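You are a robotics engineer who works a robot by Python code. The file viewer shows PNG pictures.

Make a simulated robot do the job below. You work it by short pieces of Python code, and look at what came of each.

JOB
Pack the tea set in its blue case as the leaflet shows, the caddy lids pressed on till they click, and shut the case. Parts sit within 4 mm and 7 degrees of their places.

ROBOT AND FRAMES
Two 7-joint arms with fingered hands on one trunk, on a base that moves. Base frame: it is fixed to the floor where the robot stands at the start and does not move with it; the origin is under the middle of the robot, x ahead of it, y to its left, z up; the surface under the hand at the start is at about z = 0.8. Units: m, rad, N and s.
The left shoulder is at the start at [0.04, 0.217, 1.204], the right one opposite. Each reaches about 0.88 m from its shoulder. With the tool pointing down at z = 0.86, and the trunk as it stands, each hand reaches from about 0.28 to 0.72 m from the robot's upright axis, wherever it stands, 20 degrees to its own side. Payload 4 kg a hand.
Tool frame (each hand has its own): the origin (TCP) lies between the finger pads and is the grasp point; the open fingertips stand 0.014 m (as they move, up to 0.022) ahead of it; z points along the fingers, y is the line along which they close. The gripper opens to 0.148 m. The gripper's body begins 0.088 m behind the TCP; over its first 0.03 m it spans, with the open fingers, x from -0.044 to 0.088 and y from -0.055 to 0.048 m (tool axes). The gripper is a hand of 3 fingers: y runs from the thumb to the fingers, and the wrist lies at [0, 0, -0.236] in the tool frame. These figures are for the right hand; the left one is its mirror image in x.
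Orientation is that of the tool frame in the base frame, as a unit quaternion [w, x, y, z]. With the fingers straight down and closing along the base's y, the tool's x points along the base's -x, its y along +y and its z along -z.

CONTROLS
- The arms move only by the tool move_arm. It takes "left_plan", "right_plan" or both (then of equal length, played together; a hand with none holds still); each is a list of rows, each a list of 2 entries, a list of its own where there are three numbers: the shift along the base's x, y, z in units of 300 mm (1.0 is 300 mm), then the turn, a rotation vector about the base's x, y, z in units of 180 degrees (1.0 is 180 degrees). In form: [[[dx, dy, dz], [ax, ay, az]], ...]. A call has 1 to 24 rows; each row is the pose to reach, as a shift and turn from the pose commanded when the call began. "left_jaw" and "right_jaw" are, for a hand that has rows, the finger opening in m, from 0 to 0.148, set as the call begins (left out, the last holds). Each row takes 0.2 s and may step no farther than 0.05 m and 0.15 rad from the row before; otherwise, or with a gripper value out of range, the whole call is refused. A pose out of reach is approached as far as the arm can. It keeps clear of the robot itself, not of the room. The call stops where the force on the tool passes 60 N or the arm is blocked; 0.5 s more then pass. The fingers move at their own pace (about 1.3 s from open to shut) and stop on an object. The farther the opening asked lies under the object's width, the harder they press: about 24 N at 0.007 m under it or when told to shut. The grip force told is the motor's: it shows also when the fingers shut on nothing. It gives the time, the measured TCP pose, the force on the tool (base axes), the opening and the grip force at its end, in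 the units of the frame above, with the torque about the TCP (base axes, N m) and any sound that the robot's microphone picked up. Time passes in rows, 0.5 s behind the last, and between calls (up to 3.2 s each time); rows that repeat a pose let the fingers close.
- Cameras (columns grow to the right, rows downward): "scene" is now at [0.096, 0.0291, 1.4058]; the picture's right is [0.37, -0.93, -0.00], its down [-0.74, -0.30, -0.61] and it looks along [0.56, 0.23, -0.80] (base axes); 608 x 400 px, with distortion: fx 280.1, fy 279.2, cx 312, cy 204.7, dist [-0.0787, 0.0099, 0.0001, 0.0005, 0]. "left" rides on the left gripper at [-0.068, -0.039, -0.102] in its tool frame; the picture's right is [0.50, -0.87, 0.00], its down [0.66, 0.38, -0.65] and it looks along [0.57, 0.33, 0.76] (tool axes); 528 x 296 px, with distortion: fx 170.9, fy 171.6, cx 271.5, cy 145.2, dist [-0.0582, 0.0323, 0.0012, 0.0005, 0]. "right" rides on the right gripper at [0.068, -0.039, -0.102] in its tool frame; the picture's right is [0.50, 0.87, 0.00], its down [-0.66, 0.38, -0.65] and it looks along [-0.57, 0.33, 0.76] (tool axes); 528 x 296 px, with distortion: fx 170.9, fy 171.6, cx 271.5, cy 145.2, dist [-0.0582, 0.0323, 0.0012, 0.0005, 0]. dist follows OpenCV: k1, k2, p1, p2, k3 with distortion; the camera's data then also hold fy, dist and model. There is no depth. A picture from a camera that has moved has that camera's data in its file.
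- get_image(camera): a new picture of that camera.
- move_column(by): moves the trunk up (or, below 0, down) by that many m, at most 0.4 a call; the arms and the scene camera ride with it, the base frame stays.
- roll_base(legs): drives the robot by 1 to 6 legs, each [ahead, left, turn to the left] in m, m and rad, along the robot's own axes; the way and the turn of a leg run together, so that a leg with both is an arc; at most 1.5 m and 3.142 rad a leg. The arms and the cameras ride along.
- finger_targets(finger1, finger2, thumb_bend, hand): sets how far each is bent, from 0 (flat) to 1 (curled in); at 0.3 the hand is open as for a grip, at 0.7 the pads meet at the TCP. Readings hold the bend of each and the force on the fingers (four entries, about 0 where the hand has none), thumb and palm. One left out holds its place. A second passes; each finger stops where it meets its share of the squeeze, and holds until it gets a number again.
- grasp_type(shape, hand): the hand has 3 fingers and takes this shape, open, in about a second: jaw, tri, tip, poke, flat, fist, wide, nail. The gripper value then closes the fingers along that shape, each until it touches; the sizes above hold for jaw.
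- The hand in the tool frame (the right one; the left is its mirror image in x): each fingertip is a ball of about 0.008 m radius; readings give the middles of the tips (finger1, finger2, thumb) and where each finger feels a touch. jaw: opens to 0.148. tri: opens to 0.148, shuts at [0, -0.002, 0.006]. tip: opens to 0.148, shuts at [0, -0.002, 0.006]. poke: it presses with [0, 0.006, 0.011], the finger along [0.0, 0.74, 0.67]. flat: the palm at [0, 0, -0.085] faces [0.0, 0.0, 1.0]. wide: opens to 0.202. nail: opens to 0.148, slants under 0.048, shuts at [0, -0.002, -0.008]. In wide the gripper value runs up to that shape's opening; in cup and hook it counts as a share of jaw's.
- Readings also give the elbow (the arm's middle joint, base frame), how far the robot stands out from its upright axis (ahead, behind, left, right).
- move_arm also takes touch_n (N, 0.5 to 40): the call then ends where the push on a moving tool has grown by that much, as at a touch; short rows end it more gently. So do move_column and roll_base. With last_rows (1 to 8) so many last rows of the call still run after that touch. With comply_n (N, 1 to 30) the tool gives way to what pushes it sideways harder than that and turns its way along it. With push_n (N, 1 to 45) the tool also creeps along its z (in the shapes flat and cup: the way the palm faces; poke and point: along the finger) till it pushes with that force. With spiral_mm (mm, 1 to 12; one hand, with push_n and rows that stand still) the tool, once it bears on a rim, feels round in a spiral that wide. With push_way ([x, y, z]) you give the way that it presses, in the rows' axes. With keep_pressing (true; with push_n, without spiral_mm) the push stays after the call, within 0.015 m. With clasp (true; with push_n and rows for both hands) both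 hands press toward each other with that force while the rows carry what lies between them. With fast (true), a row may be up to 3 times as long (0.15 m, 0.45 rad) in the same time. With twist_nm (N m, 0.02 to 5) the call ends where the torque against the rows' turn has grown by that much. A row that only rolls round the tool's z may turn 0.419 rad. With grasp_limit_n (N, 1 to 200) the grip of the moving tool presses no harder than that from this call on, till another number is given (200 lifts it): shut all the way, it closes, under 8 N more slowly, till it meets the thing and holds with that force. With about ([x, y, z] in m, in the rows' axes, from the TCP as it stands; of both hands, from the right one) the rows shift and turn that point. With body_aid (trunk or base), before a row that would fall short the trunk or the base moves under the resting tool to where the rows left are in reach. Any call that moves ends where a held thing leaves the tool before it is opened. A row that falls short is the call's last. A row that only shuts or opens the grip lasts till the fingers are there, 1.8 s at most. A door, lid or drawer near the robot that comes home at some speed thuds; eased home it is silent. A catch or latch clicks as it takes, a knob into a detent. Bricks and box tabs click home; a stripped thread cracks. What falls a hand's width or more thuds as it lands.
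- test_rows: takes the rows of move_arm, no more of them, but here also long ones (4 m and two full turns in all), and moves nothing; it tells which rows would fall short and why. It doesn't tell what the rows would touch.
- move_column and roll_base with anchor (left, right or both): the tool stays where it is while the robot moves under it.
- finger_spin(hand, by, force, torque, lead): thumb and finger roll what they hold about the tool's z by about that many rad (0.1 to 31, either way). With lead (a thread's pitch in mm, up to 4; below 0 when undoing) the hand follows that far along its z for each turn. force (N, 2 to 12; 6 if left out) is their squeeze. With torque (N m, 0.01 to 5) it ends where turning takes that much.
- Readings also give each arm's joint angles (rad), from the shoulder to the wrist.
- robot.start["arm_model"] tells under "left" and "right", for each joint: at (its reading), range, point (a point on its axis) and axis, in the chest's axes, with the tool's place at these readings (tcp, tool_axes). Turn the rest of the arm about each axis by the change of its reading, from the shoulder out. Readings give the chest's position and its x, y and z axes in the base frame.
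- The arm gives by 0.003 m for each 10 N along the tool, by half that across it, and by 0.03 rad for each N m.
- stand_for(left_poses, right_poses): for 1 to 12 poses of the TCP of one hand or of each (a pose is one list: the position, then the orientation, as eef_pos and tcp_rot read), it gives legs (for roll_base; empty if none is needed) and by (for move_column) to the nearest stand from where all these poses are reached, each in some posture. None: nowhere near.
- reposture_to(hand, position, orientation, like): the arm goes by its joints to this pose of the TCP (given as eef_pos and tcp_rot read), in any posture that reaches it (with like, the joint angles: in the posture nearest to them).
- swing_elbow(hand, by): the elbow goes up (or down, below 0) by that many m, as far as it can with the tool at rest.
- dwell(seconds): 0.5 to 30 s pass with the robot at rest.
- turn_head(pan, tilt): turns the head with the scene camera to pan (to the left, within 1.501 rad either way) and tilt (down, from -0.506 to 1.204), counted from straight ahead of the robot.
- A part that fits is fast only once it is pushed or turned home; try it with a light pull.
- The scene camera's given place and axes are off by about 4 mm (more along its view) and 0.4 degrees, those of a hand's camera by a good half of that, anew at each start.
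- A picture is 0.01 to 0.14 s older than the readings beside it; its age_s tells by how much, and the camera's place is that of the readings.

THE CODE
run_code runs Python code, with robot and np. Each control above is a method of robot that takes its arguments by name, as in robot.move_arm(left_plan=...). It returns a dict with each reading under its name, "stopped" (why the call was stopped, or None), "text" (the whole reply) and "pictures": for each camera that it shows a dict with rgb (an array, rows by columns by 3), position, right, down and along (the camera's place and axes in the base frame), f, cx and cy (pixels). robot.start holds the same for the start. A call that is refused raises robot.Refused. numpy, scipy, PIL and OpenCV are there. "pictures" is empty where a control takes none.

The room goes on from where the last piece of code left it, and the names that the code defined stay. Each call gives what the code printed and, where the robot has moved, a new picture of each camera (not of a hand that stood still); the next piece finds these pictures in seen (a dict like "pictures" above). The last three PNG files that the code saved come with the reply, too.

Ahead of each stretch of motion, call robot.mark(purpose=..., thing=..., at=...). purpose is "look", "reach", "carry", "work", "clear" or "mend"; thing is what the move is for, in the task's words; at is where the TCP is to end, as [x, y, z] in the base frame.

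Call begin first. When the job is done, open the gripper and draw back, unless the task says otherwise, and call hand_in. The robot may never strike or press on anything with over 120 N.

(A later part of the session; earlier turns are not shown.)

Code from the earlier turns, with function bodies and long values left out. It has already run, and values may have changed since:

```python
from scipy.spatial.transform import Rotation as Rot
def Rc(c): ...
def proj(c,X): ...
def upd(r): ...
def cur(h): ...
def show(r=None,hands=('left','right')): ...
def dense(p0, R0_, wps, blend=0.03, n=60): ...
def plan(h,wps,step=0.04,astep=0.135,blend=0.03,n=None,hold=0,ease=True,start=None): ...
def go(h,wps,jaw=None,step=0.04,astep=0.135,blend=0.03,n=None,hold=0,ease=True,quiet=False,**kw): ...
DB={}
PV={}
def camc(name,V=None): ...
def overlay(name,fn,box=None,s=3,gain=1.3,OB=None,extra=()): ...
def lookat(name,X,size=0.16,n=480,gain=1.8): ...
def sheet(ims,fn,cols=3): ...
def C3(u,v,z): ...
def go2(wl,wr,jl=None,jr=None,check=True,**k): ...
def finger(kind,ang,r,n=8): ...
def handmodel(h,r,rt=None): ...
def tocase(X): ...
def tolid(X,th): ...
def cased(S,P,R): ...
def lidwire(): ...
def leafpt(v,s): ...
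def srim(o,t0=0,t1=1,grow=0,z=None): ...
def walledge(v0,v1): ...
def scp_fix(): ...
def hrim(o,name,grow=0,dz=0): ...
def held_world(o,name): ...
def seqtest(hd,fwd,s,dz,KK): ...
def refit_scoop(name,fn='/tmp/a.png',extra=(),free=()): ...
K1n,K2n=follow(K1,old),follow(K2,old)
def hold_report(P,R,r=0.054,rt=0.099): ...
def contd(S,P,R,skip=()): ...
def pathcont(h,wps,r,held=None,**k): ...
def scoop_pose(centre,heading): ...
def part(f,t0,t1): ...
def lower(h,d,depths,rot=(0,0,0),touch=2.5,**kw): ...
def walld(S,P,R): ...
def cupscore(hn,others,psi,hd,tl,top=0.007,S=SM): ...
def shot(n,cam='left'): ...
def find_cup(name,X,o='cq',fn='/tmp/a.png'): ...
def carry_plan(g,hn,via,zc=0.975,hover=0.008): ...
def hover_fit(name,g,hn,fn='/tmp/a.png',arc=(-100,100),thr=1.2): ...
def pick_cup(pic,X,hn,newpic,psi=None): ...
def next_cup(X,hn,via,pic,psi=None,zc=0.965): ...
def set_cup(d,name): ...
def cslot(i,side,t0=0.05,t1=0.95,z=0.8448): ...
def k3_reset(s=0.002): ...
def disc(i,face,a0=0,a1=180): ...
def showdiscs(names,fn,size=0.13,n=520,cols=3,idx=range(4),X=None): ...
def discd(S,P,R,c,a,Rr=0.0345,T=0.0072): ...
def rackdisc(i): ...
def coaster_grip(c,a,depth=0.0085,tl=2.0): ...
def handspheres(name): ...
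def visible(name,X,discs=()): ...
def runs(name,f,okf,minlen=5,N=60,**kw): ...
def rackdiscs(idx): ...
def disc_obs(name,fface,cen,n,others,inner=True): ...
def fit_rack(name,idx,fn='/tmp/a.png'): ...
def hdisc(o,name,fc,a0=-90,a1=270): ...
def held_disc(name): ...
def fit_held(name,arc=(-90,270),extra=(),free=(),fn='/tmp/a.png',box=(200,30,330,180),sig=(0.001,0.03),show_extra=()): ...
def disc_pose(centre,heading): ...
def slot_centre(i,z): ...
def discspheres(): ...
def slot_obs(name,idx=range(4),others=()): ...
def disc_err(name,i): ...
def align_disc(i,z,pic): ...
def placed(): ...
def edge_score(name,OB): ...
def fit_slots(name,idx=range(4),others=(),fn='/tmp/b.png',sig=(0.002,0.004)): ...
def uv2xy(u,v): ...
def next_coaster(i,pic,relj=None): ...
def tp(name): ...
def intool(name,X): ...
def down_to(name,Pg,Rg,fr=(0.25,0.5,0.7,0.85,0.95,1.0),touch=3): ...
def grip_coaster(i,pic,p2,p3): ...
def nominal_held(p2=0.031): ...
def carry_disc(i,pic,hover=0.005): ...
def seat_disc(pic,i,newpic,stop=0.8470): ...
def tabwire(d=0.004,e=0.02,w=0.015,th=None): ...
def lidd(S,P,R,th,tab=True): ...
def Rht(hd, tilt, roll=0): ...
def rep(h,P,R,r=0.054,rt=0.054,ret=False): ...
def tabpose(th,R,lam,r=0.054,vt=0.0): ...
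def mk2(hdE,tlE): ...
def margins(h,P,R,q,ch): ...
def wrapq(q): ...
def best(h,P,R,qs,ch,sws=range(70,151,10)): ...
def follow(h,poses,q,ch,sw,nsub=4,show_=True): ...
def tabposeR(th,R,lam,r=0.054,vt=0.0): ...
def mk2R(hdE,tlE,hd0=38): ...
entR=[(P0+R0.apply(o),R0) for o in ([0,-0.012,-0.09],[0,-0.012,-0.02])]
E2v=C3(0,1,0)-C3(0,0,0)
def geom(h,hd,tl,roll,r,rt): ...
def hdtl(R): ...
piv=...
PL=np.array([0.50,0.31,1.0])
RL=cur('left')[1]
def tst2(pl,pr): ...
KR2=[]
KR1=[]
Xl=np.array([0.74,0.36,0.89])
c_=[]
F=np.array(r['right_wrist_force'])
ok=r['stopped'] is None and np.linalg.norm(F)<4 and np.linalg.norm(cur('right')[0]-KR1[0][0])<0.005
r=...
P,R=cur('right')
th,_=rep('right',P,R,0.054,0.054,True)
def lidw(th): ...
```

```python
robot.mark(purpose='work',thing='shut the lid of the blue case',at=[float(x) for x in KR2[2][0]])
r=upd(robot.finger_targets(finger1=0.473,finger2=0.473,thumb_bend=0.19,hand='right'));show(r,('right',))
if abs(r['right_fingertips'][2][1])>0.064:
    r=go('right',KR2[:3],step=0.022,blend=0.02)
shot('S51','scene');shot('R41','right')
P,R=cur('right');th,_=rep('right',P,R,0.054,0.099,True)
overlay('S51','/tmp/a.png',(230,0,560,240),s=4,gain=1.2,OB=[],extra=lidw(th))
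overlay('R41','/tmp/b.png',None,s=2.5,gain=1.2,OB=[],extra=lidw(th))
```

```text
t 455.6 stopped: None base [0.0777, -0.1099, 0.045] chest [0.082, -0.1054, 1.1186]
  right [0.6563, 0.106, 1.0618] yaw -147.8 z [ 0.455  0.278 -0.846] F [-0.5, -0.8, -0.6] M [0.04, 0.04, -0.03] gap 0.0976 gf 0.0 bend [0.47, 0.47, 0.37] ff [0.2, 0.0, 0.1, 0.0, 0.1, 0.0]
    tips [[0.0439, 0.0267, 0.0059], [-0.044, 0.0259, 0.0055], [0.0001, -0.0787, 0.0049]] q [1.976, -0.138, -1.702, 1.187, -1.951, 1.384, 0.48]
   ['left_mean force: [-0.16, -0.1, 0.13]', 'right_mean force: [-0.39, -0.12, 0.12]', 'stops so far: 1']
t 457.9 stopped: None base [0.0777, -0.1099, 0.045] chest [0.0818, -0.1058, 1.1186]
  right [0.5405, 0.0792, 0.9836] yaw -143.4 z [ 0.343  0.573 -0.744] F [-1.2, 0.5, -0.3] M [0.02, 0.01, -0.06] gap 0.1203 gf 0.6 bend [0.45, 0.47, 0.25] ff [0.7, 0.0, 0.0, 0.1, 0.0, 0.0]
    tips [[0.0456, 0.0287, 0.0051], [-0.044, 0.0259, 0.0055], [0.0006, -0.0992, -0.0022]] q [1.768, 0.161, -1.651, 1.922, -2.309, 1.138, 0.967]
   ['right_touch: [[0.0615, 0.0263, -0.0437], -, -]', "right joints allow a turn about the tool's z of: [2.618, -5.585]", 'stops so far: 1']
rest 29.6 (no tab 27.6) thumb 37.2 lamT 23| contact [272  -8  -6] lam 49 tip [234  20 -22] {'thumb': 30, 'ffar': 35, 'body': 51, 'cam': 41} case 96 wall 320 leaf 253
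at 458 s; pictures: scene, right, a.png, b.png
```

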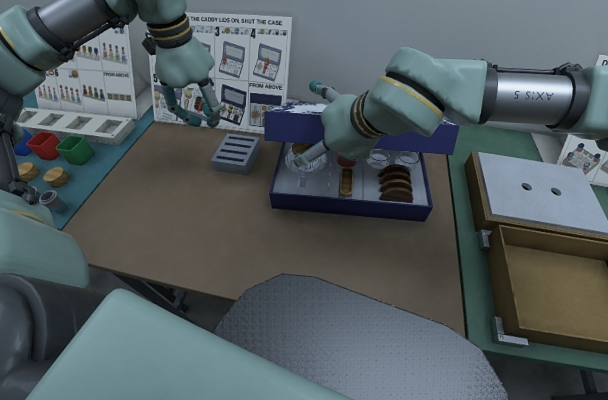

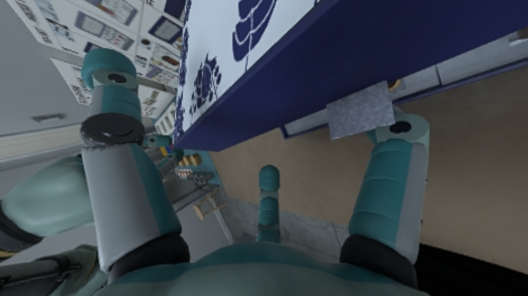

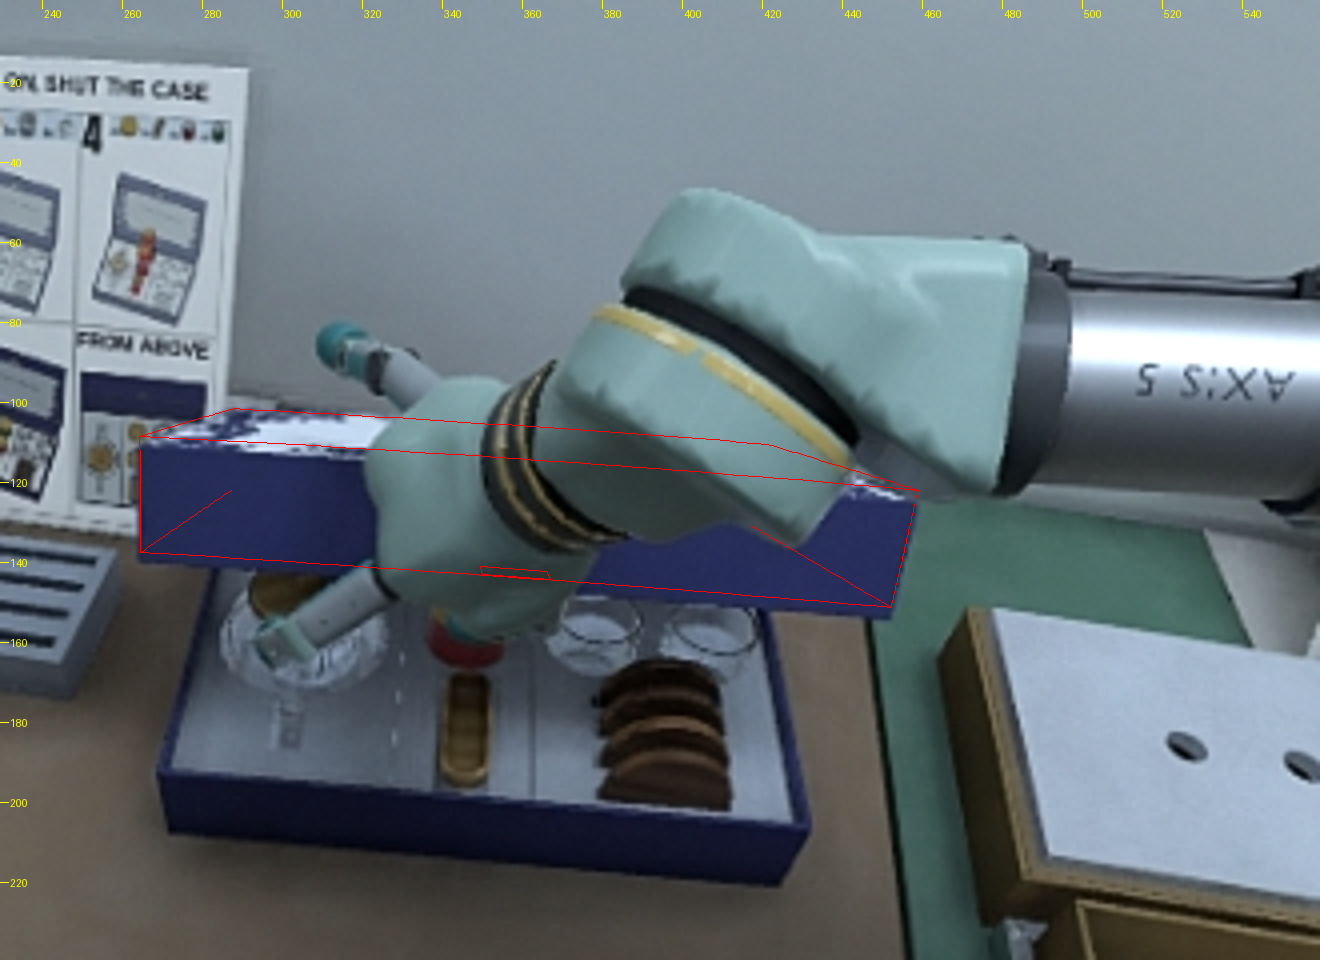

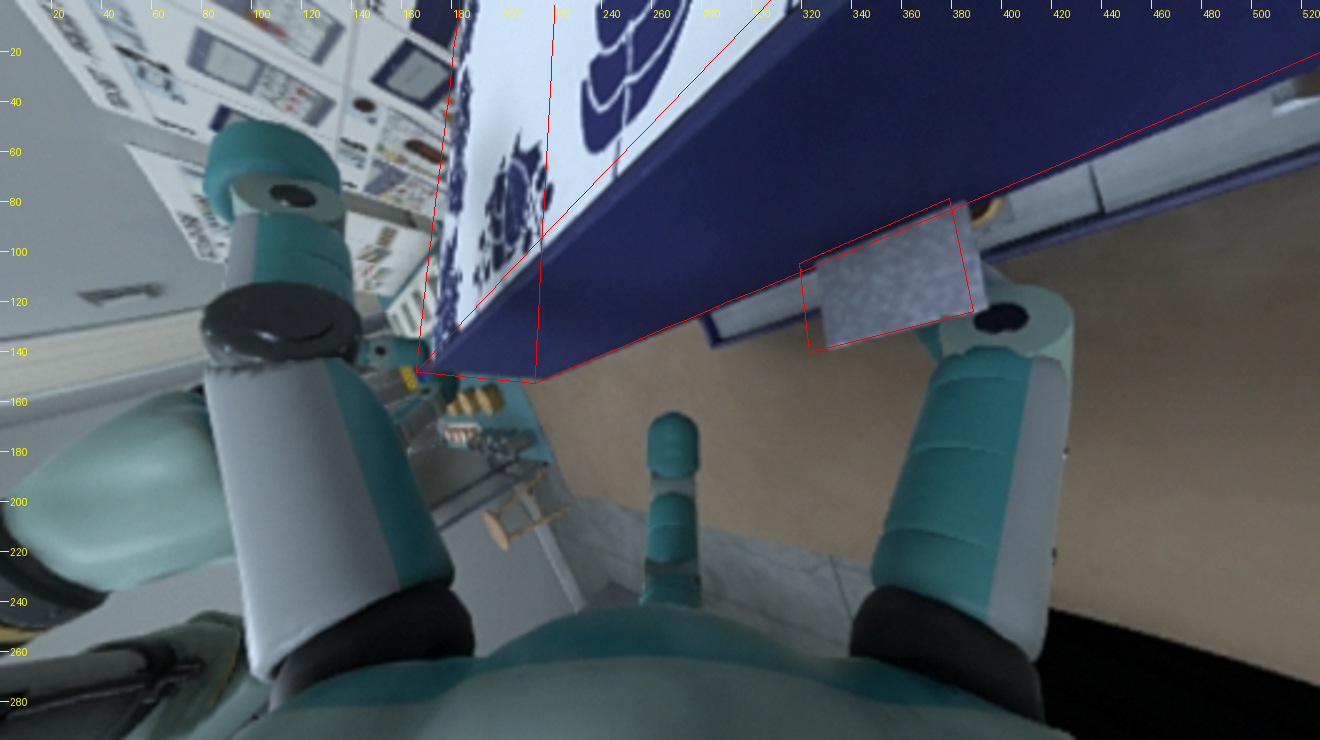

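```python
P,R=tp('R41');print(P,cur('right')[0])
Xt=P+R.apply([0.0615,0.0263,-0.0437])
for th in (28,28.5,29,29.6): print(th,np.round(tolid(Xt[None],th)[0]*1e3,1))
overlay('R41','/tmp/a.png',(280,40,460,170),s=7,gain=1.4,OB=[],extra=lidw(28.7))
# remaining path with the finger as it now stands
Sf=finger('f',32,0.054,24)
for (Pk,Rk) in KR2[3:]:
    ths=np.arange(-3,25,0.1);f=np.array([lidd(Sf,Pk,Rk,t_).min() for t_ in ths]);th=ths[np.where(f<0)[0].max()]
    print('%.1f'%th,'tip',np.round(tocase(Pk[None]+Rk.apply(Sf[-1:,:3]))[0]*1e3,1),'case %.1f'%(cased(Sf,Pk,Rk).min()*1e3))
```

```text
[0.5413 0.0797 0.9832] [0.5405 0.0792 0.9836]
28 [266.1 -14.    6.4]
28.5 [266.1 -14.    4. ]
29 [266.1 -14.    1.7]
29.6 [266.1 -14.   -1.1]
18.4 tip [-116.5   16.3  912.1] case 51.2
10.3 tip [-129.9   12.2  881.3] case 21.1
4.4 tip [-136.7    4.3  859.3] case 7.0
-0.6 tip [-136.8    4.3  834.8] case 5.6
at 458 s; pictures: a.png
```

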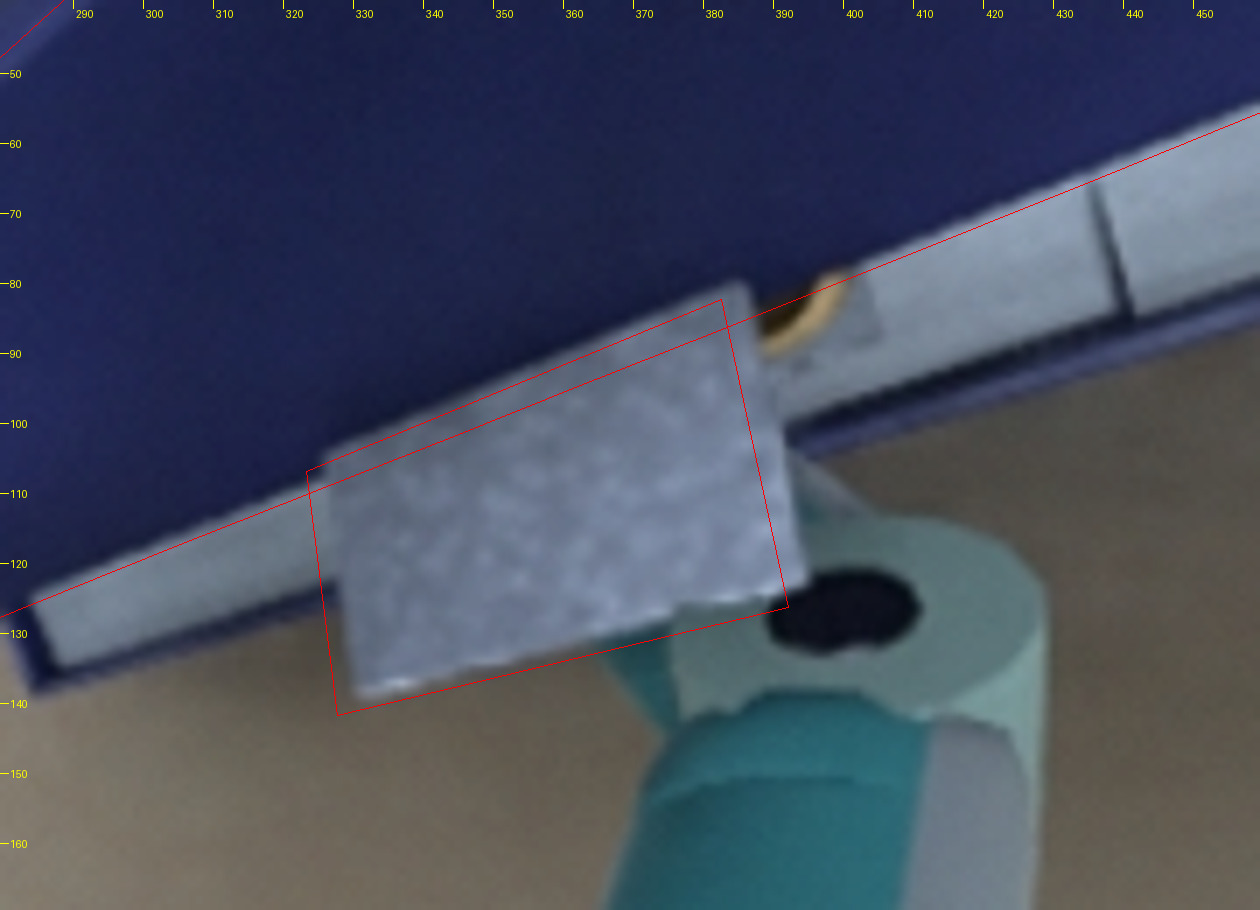

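```python
E1v=C3(1,0,0)-C3(0,0,0)
W=[(Pk+f*(0.001*E1v-0.004*E2v),Rk) for (Pk,Rk),f in zip(KR2[3:],(0.5,1,1,1))]
W[-1]=(W[-1][0]-[0,0,0.006],W[-1][1])
p0,R0=cur('right');pts,rots=dense(p0,R0,W,0.012)
c=np.r_[0,np.cumsum(np.linalg.norm(np.diff(pts,axis=0),axis=1))]
v=np.array([11,17,17,15,13,11,9,7.5,6.5,5.5,5,4.5,4,4,3.5,3]);s=np.cumsum(v)/v.sum()*c[-1];rows=[];print(c[-1],v.sum())
H=handmodel('right',0.054,0.099)
for x in s:
    i=min(np.searchsorted(c,x),len(c)-1);t=(x-c[i-1])/(c[i]-c[i-1]);Pk=pts[i-1]*(1-t)+pts[i]*t;Rk=Rot.from_rotvec((rots[i]*rots[i-1].inv()).as_rotvec()*t)*rots[i-1]
    rows.append([[float(z) for z in (Pk-p0)/0.3],[float(z) for z in (Rk*R0.inv()).as_rotvec()/np.pi]])
    ths=np.arange(-4,31,0.1);f=np.array([lidd(Sf,Pk,Rk,t_).min() for t_ in ths]);th=ths[np.where(f<0)[0].max()]
    print('%.1f case %.0f thumb %.0f'%(th,cased(Sf,Pk,Rk).min()*1e3,lidd(H['thumb'],Pk,Rk,max(th,0)).min()*1e3),end=' | ')
t=robot.test_rows(right_plan=rows)['text'];print(t[:120])
if 'every row' in t:
    robot.mark(purpose='work',thing='shut the lid of the blue case',at=[float(x) for x in W[-1][0]])
    r=upd(robot.move_arm(right_plan=rows));show(r,('right',))
    shot('S52','scene');shot('R42','right');shot('L114','left')
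    overlay('S52','/tmp/a.png',(230,60,500,260),s=5,gain=1.4,OB=[],extra=lidw(0))
    overlay('R42','/tmp/b.png',None,s=2.5,gain=1.5,OB=[],extra=lidw(0))
    overlay('L114','/tmp/c.png',None,s=2.5,gain=1.5,OB=[],extra=[])
```

```text
0.13284608492907504 136.5
26.7 case 84 thumb 31 | 22.9 case 68 thumb 29 | 19.0 case 53 thumb 28 | 15.5 case 39 thumb 26 | 12.4 case 27 thumb 25 | 9.7 case 18 thumb 24 | 7.5 case 12 thumb 24 | 5.6 case 7 thumb 23 | 4.1 case 5 thumb 22 | 2.8 case 4 thumb 21 | 1.8 case 5 thumb 20 | 0.9 case 5 thumb 19 | 0.0 case 5 thumb 18 | -0.8 case 5 thumb 14 | -1.5 case 5 thumb 10 | -2.2 case 5 thumb 7 | every row is in reach
right fingertips at the last pose, as now bent (base frame): [[0.523, 0.006, 0.83], [0.458, 0.061,
t 461.5 stopped: None base [0.0777, -0.1098, 0.045] chest [0.0824, -0.106, 1.118]
  right [0.5059, 0.0419, 0.8654] yaw -144.3 z [ 0.25   0.664 -0.704] F [0.3, -1.2, 0.0] M [-0.02, 0.04, 0.03] gap 0.1168 gf 0.1 bend [0.47, 0.47, 0.25] ff [0.0, 0.0, 0.0, 0.2, 0.1, 0.1]
    tips [[0.0431, 0.0258, 0.0067], [-0.044, 0.0259, 0.0055], [0.0006, -0.0992, -0.0022]] q [1.456, 0.312, -1.737, 2.077, -2.616, 0.995, 1.049]
   ["right joints allow a turn about the tool's z of: [2.793, -4.887]", 'heard: thud', 'stops so far: 1']
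at 461 s; pictures: scene, right, a.png, b.png, c.png
```

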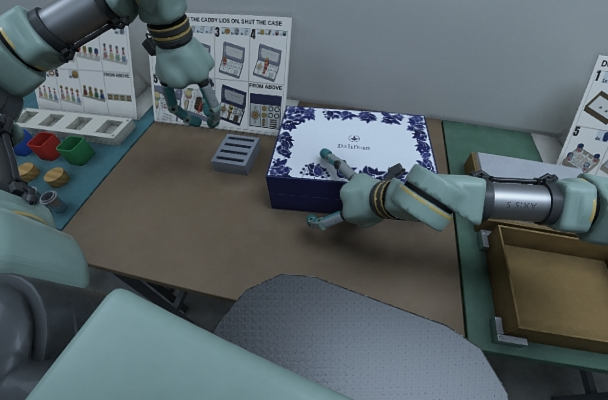

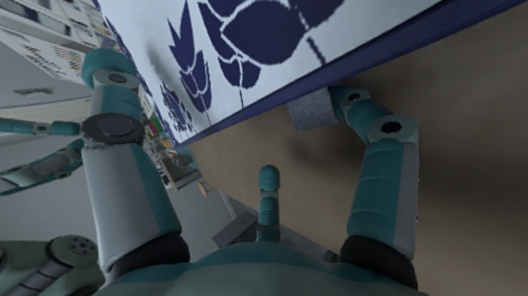

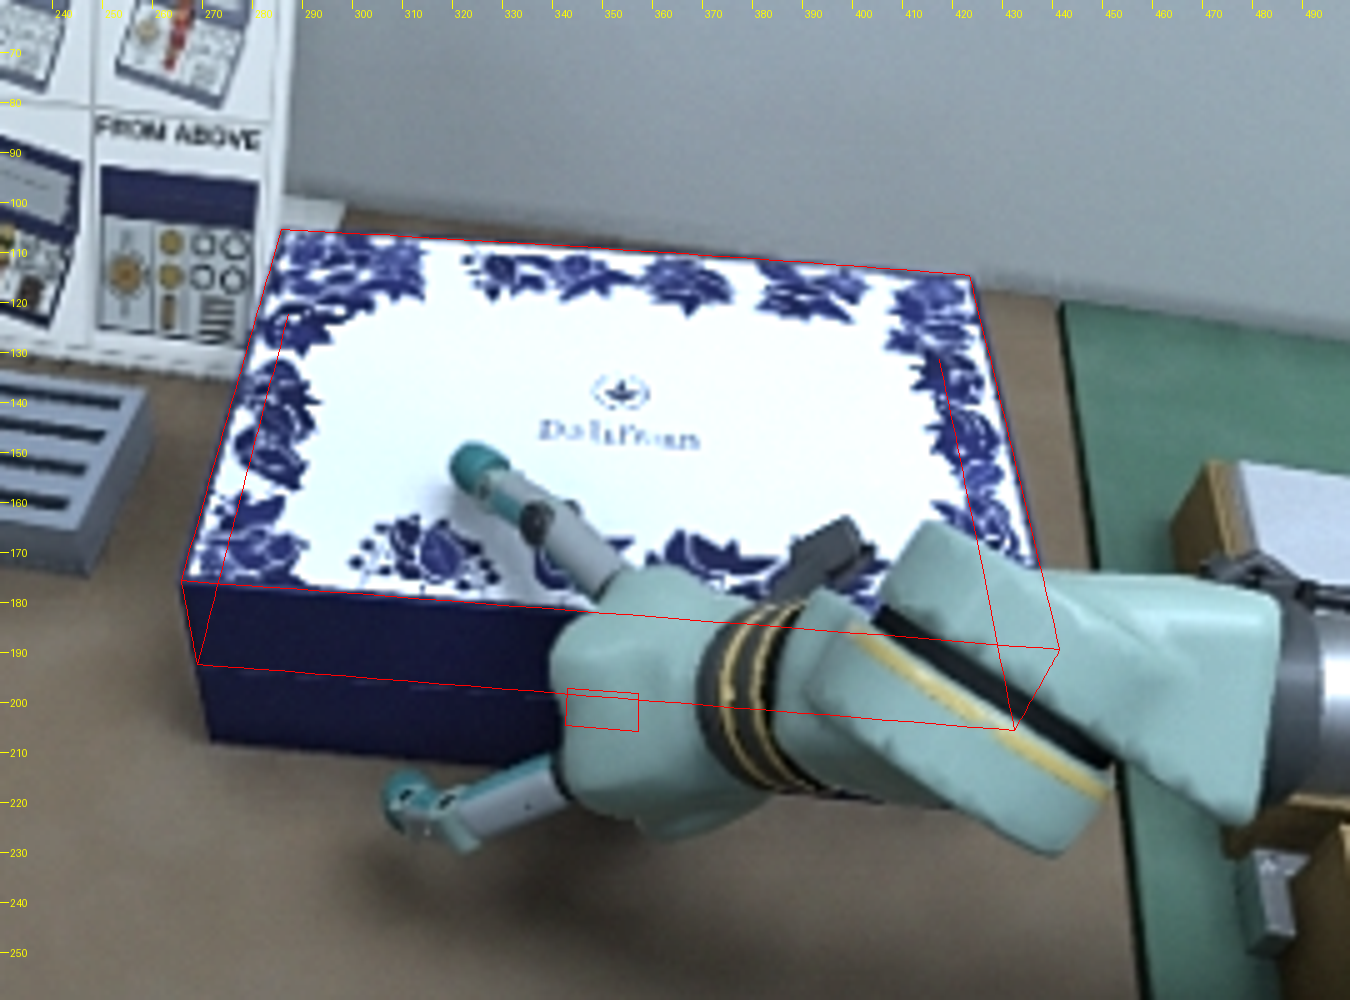

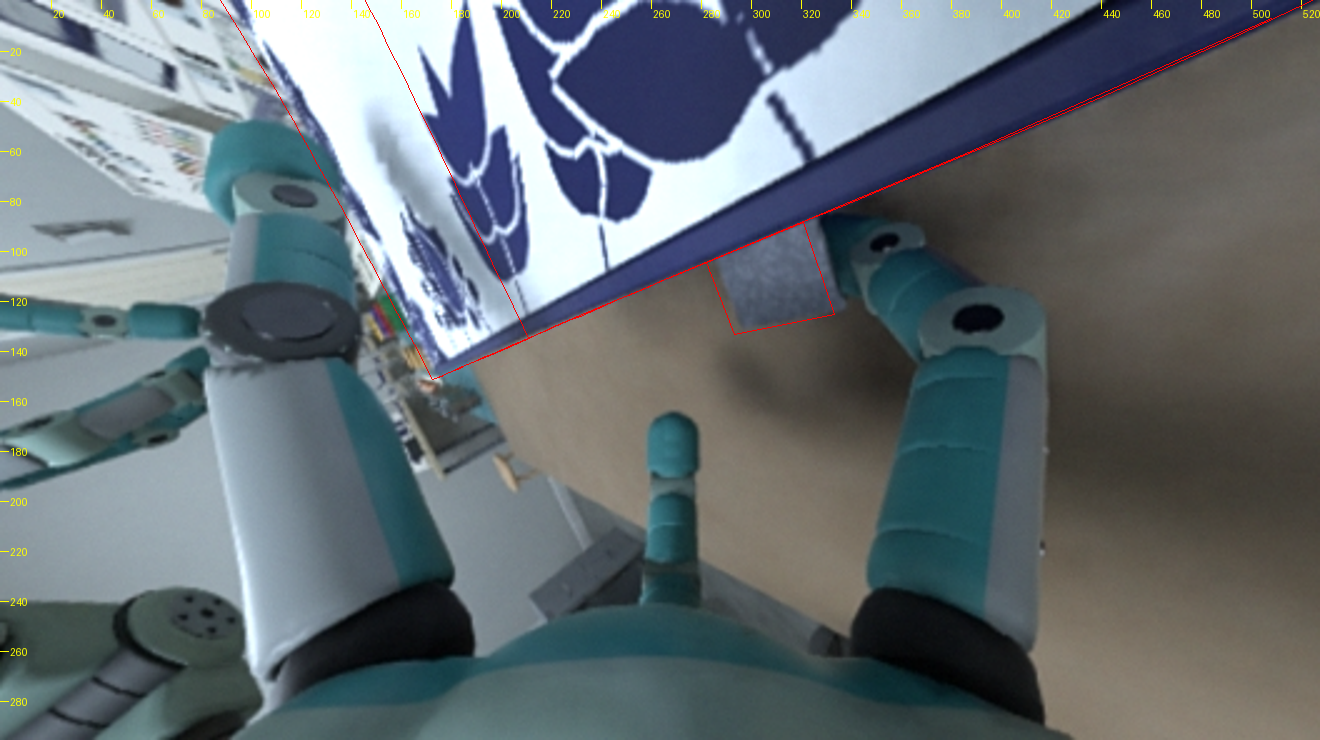

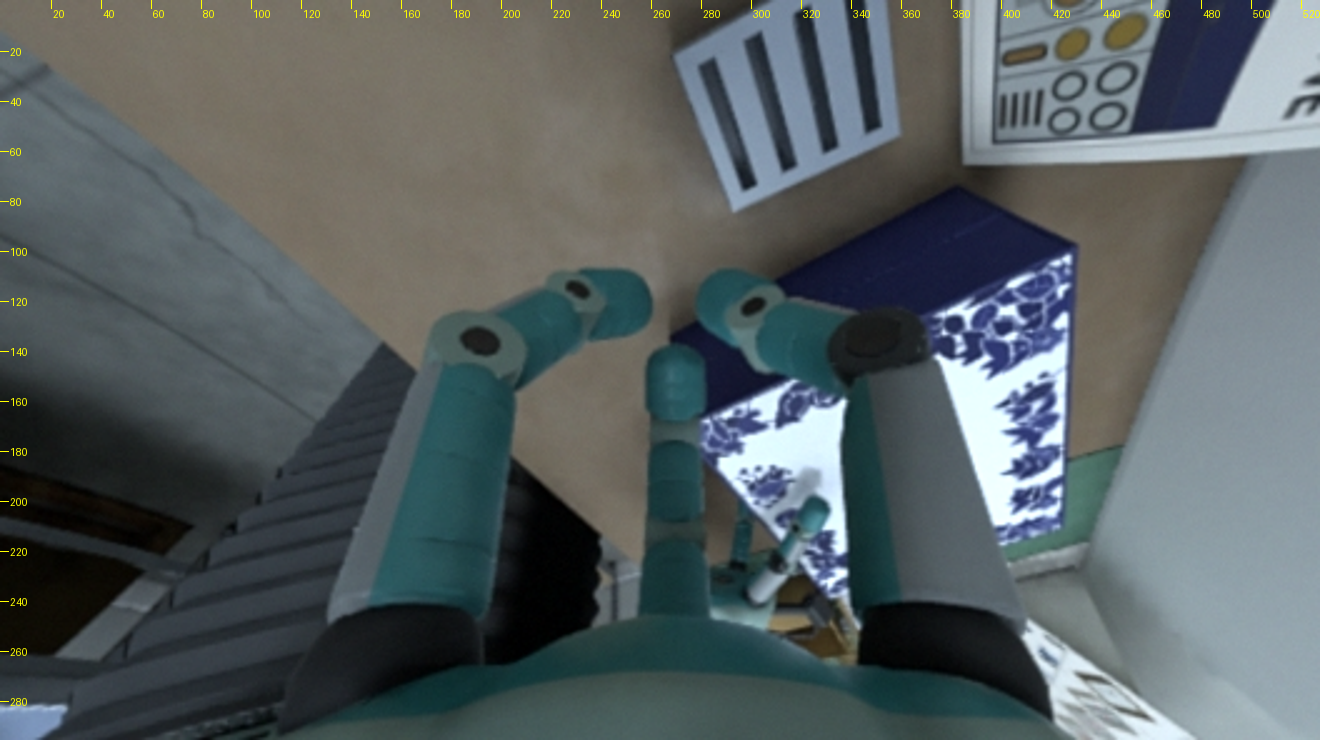

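```python
p0,R0=cur('right');zt=R0.as_matrix()[:,2]
WR=[(p0-0.022*E1v-0.022*E2v+[0,0,0.012],R0),(p0-0.045*E1v-0.07*E2v+[0,0,0.06],R0),(np.array([0.50,-0.22,1.03]),Rht(50,40,15))]
rows=plan('right',WR,step=0.035,blend=0.02);H=handmodel('right',0.052,0.099);prev=np.zeros((2,3));o=[]
for row in rows:
    row=np.array(row)
    for s_ in (.25,.5,.75,1):
        x=prev+(row-prev)*s_;Pk=p0+x[0]*.3;Rk=Rot.from_rotvec(x[1]*np.pi)*R0;A=np.vstack(list(H.values()));o.append((lidd(A,Pk,Rk,0).min(),cased(A,Pk,Rk).min()))
    prev=row
print(np.round(np.array(o)[:12].T*1e3),np.round(np.min(o,0)*1e3))
if np.min(o)>0.003:
    robot.mark(purpose='clear',thing='the shut blue case',at=[float(x) for x in WR[-1][0]])
    r=go2([(cur('left')[0]+[-0.02,0.02,0.03],cur('left')[1])],WR,jl=0.1,step=0.035,blend=0.02)
    shot('S53','scene');shot('R43','right');shot('L115','left')
    overlay('S53','/tmp/a.png',(245,95,455,235),s=6,gain=2.2,OB=[],extra=[])
    sheet([lookat('R43',C3(-0.1232,-0.1732,0.855),0.2,700,2.5),lookat('L115',C3(0,0.1732,0.855),0.3,700,2.5)],'/tmp/b.png',2)
```

```text
[[ 6.  8.  9. 10. 10. 10. 13. 18. 24. 30. 37. 41.]
 [ 5.  8. 11. 14. 18. 22. 26. 30. 33. 37. 41. 46.]] [6. 5.]
11 every row is in reach
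left fingertips at the last pose, as now bent (base frame): [[0.467, 0.34, 1.024], [0.477, 0.314, 1.024], [0.496, 0.335, 1.026]]
right fingertips at the last pose, as now bent (base frame): [[0.511, -0.26, 1.001], [0.457, -0.193, 1.016], [0.565, -0.181, 1.093]]
t 464.2 stopped: None base [0.0777, -0.1099, 0.045] chest [0.0812, -0.108, 1.1184]
  left [0.4789, 0.3298, 1.0291] yaw -161.7 z [ 0.079  0.024 -0.997] F [0.1, -0.5, 0.3] M [0.0, -0.01, 0.0] gap 0.0971 gf 0.0 bend [0.43, 0.43, 0.44] ff [0.1, 0.1, 0.0, 0.0, 0.1, 0.0]
    tips [[-0.051, 0.0291, 0.0057], [0.0498, 0.0293, 0.006], [-0.0001, -0.0569, 0.0054]] q [1.906, 1.239, -1.501, 1.873, -2.29, 2.351, 0.052]
  right [0.499, -0.2194, 1.0306] yaw -149.3 z [ 0.411  0.492 -0.768] F [0.5, 0.2, -0.1] M [-0.01, 0.02, 0.04] gap 0.1164 gf 0.1 bend [0.47, 0.47, 0.25] ff [0.1, 0.0, 0.0, 0.0, 0.0, 0.0]
    tips [[0.0433, 0.0247, 0.0067], [-0.044, 0.0259, 0.0055], [0.0006, -0.0992, -0.0022]] q [1.993, 1.028, -1.684, 2.45, -1.995, 1.171, 0.654]
   ["left joints allow a turn about the tool's z of: [3.142, -3.316]", "right joints allow a turn about the tool's z of: [2.443, -4.014]", 'stops so far: 1']
at 464 s; pictures: scene, right, left, a.png, b.png
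```

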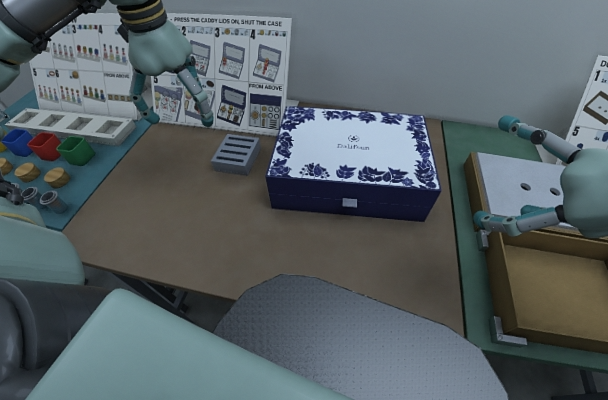

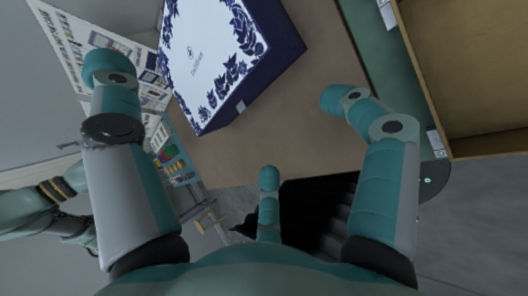

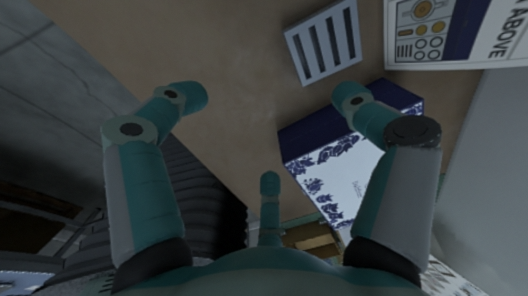

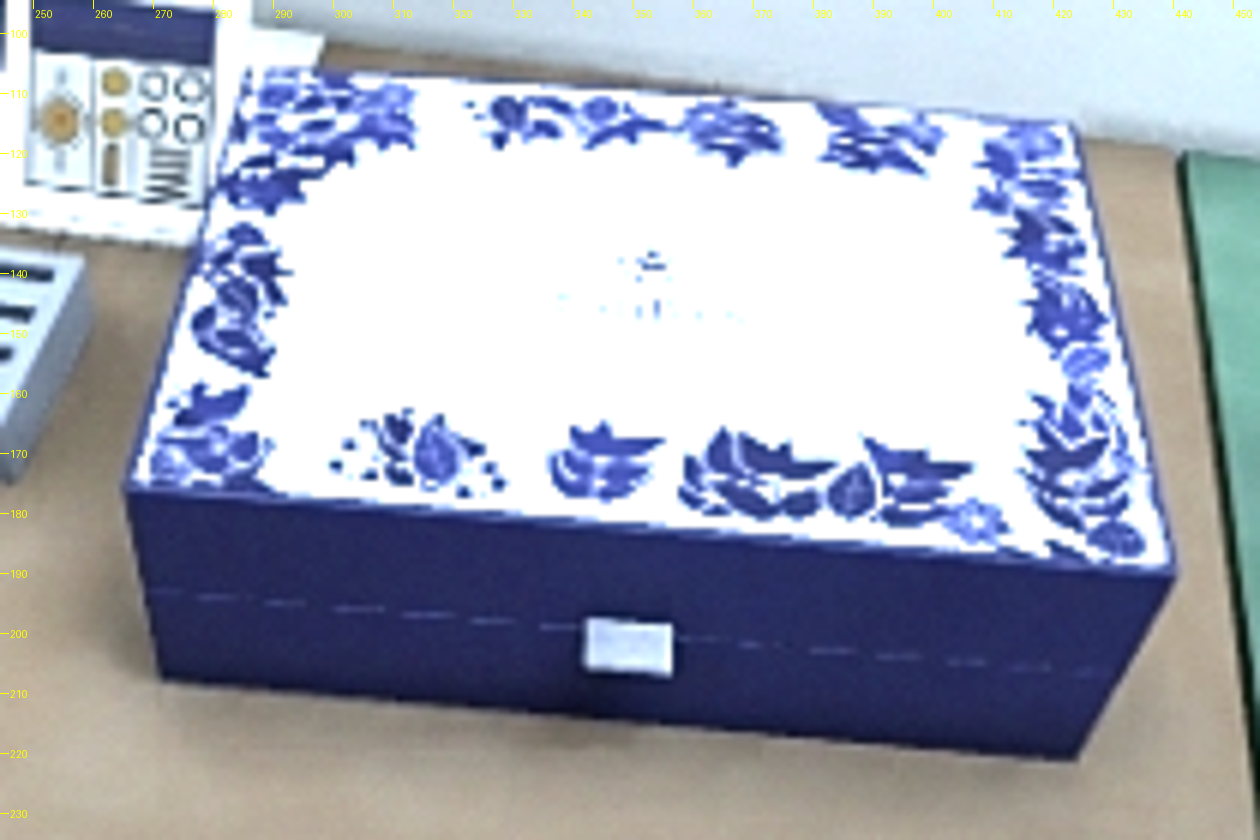

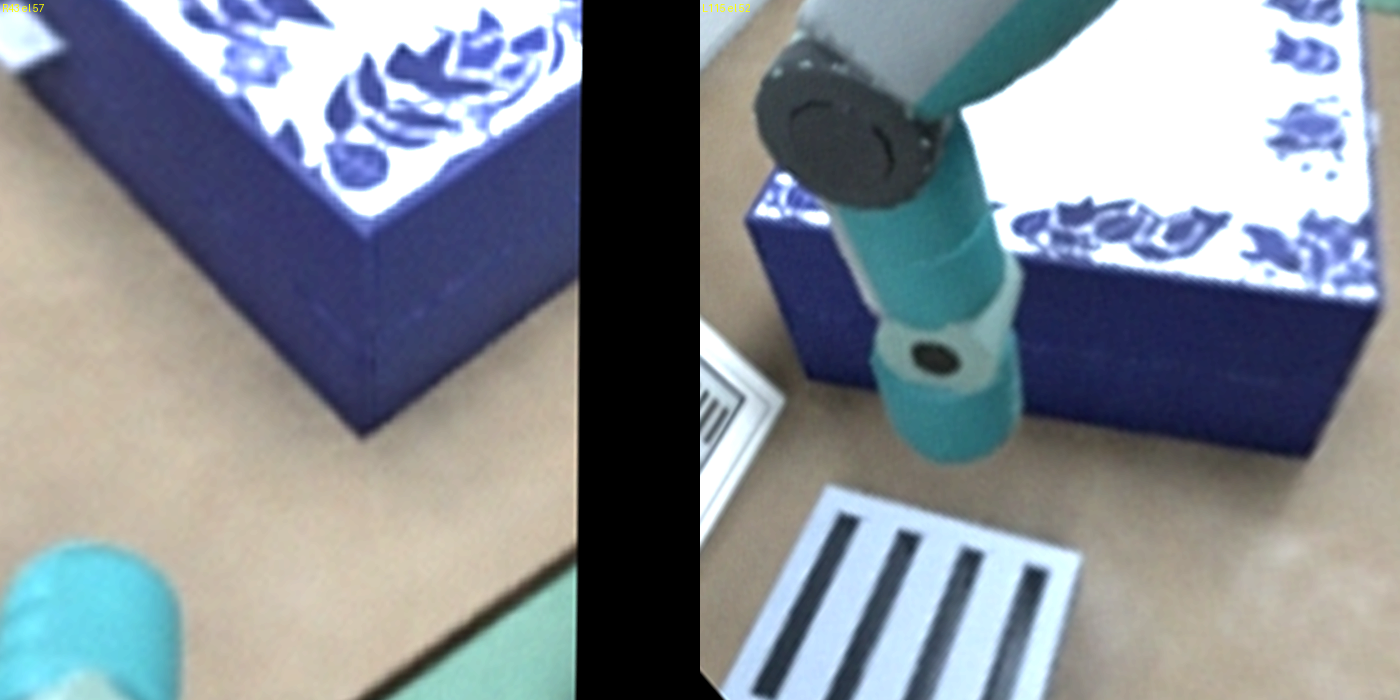

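Request:
hand_in()

```text
Handed in.
```

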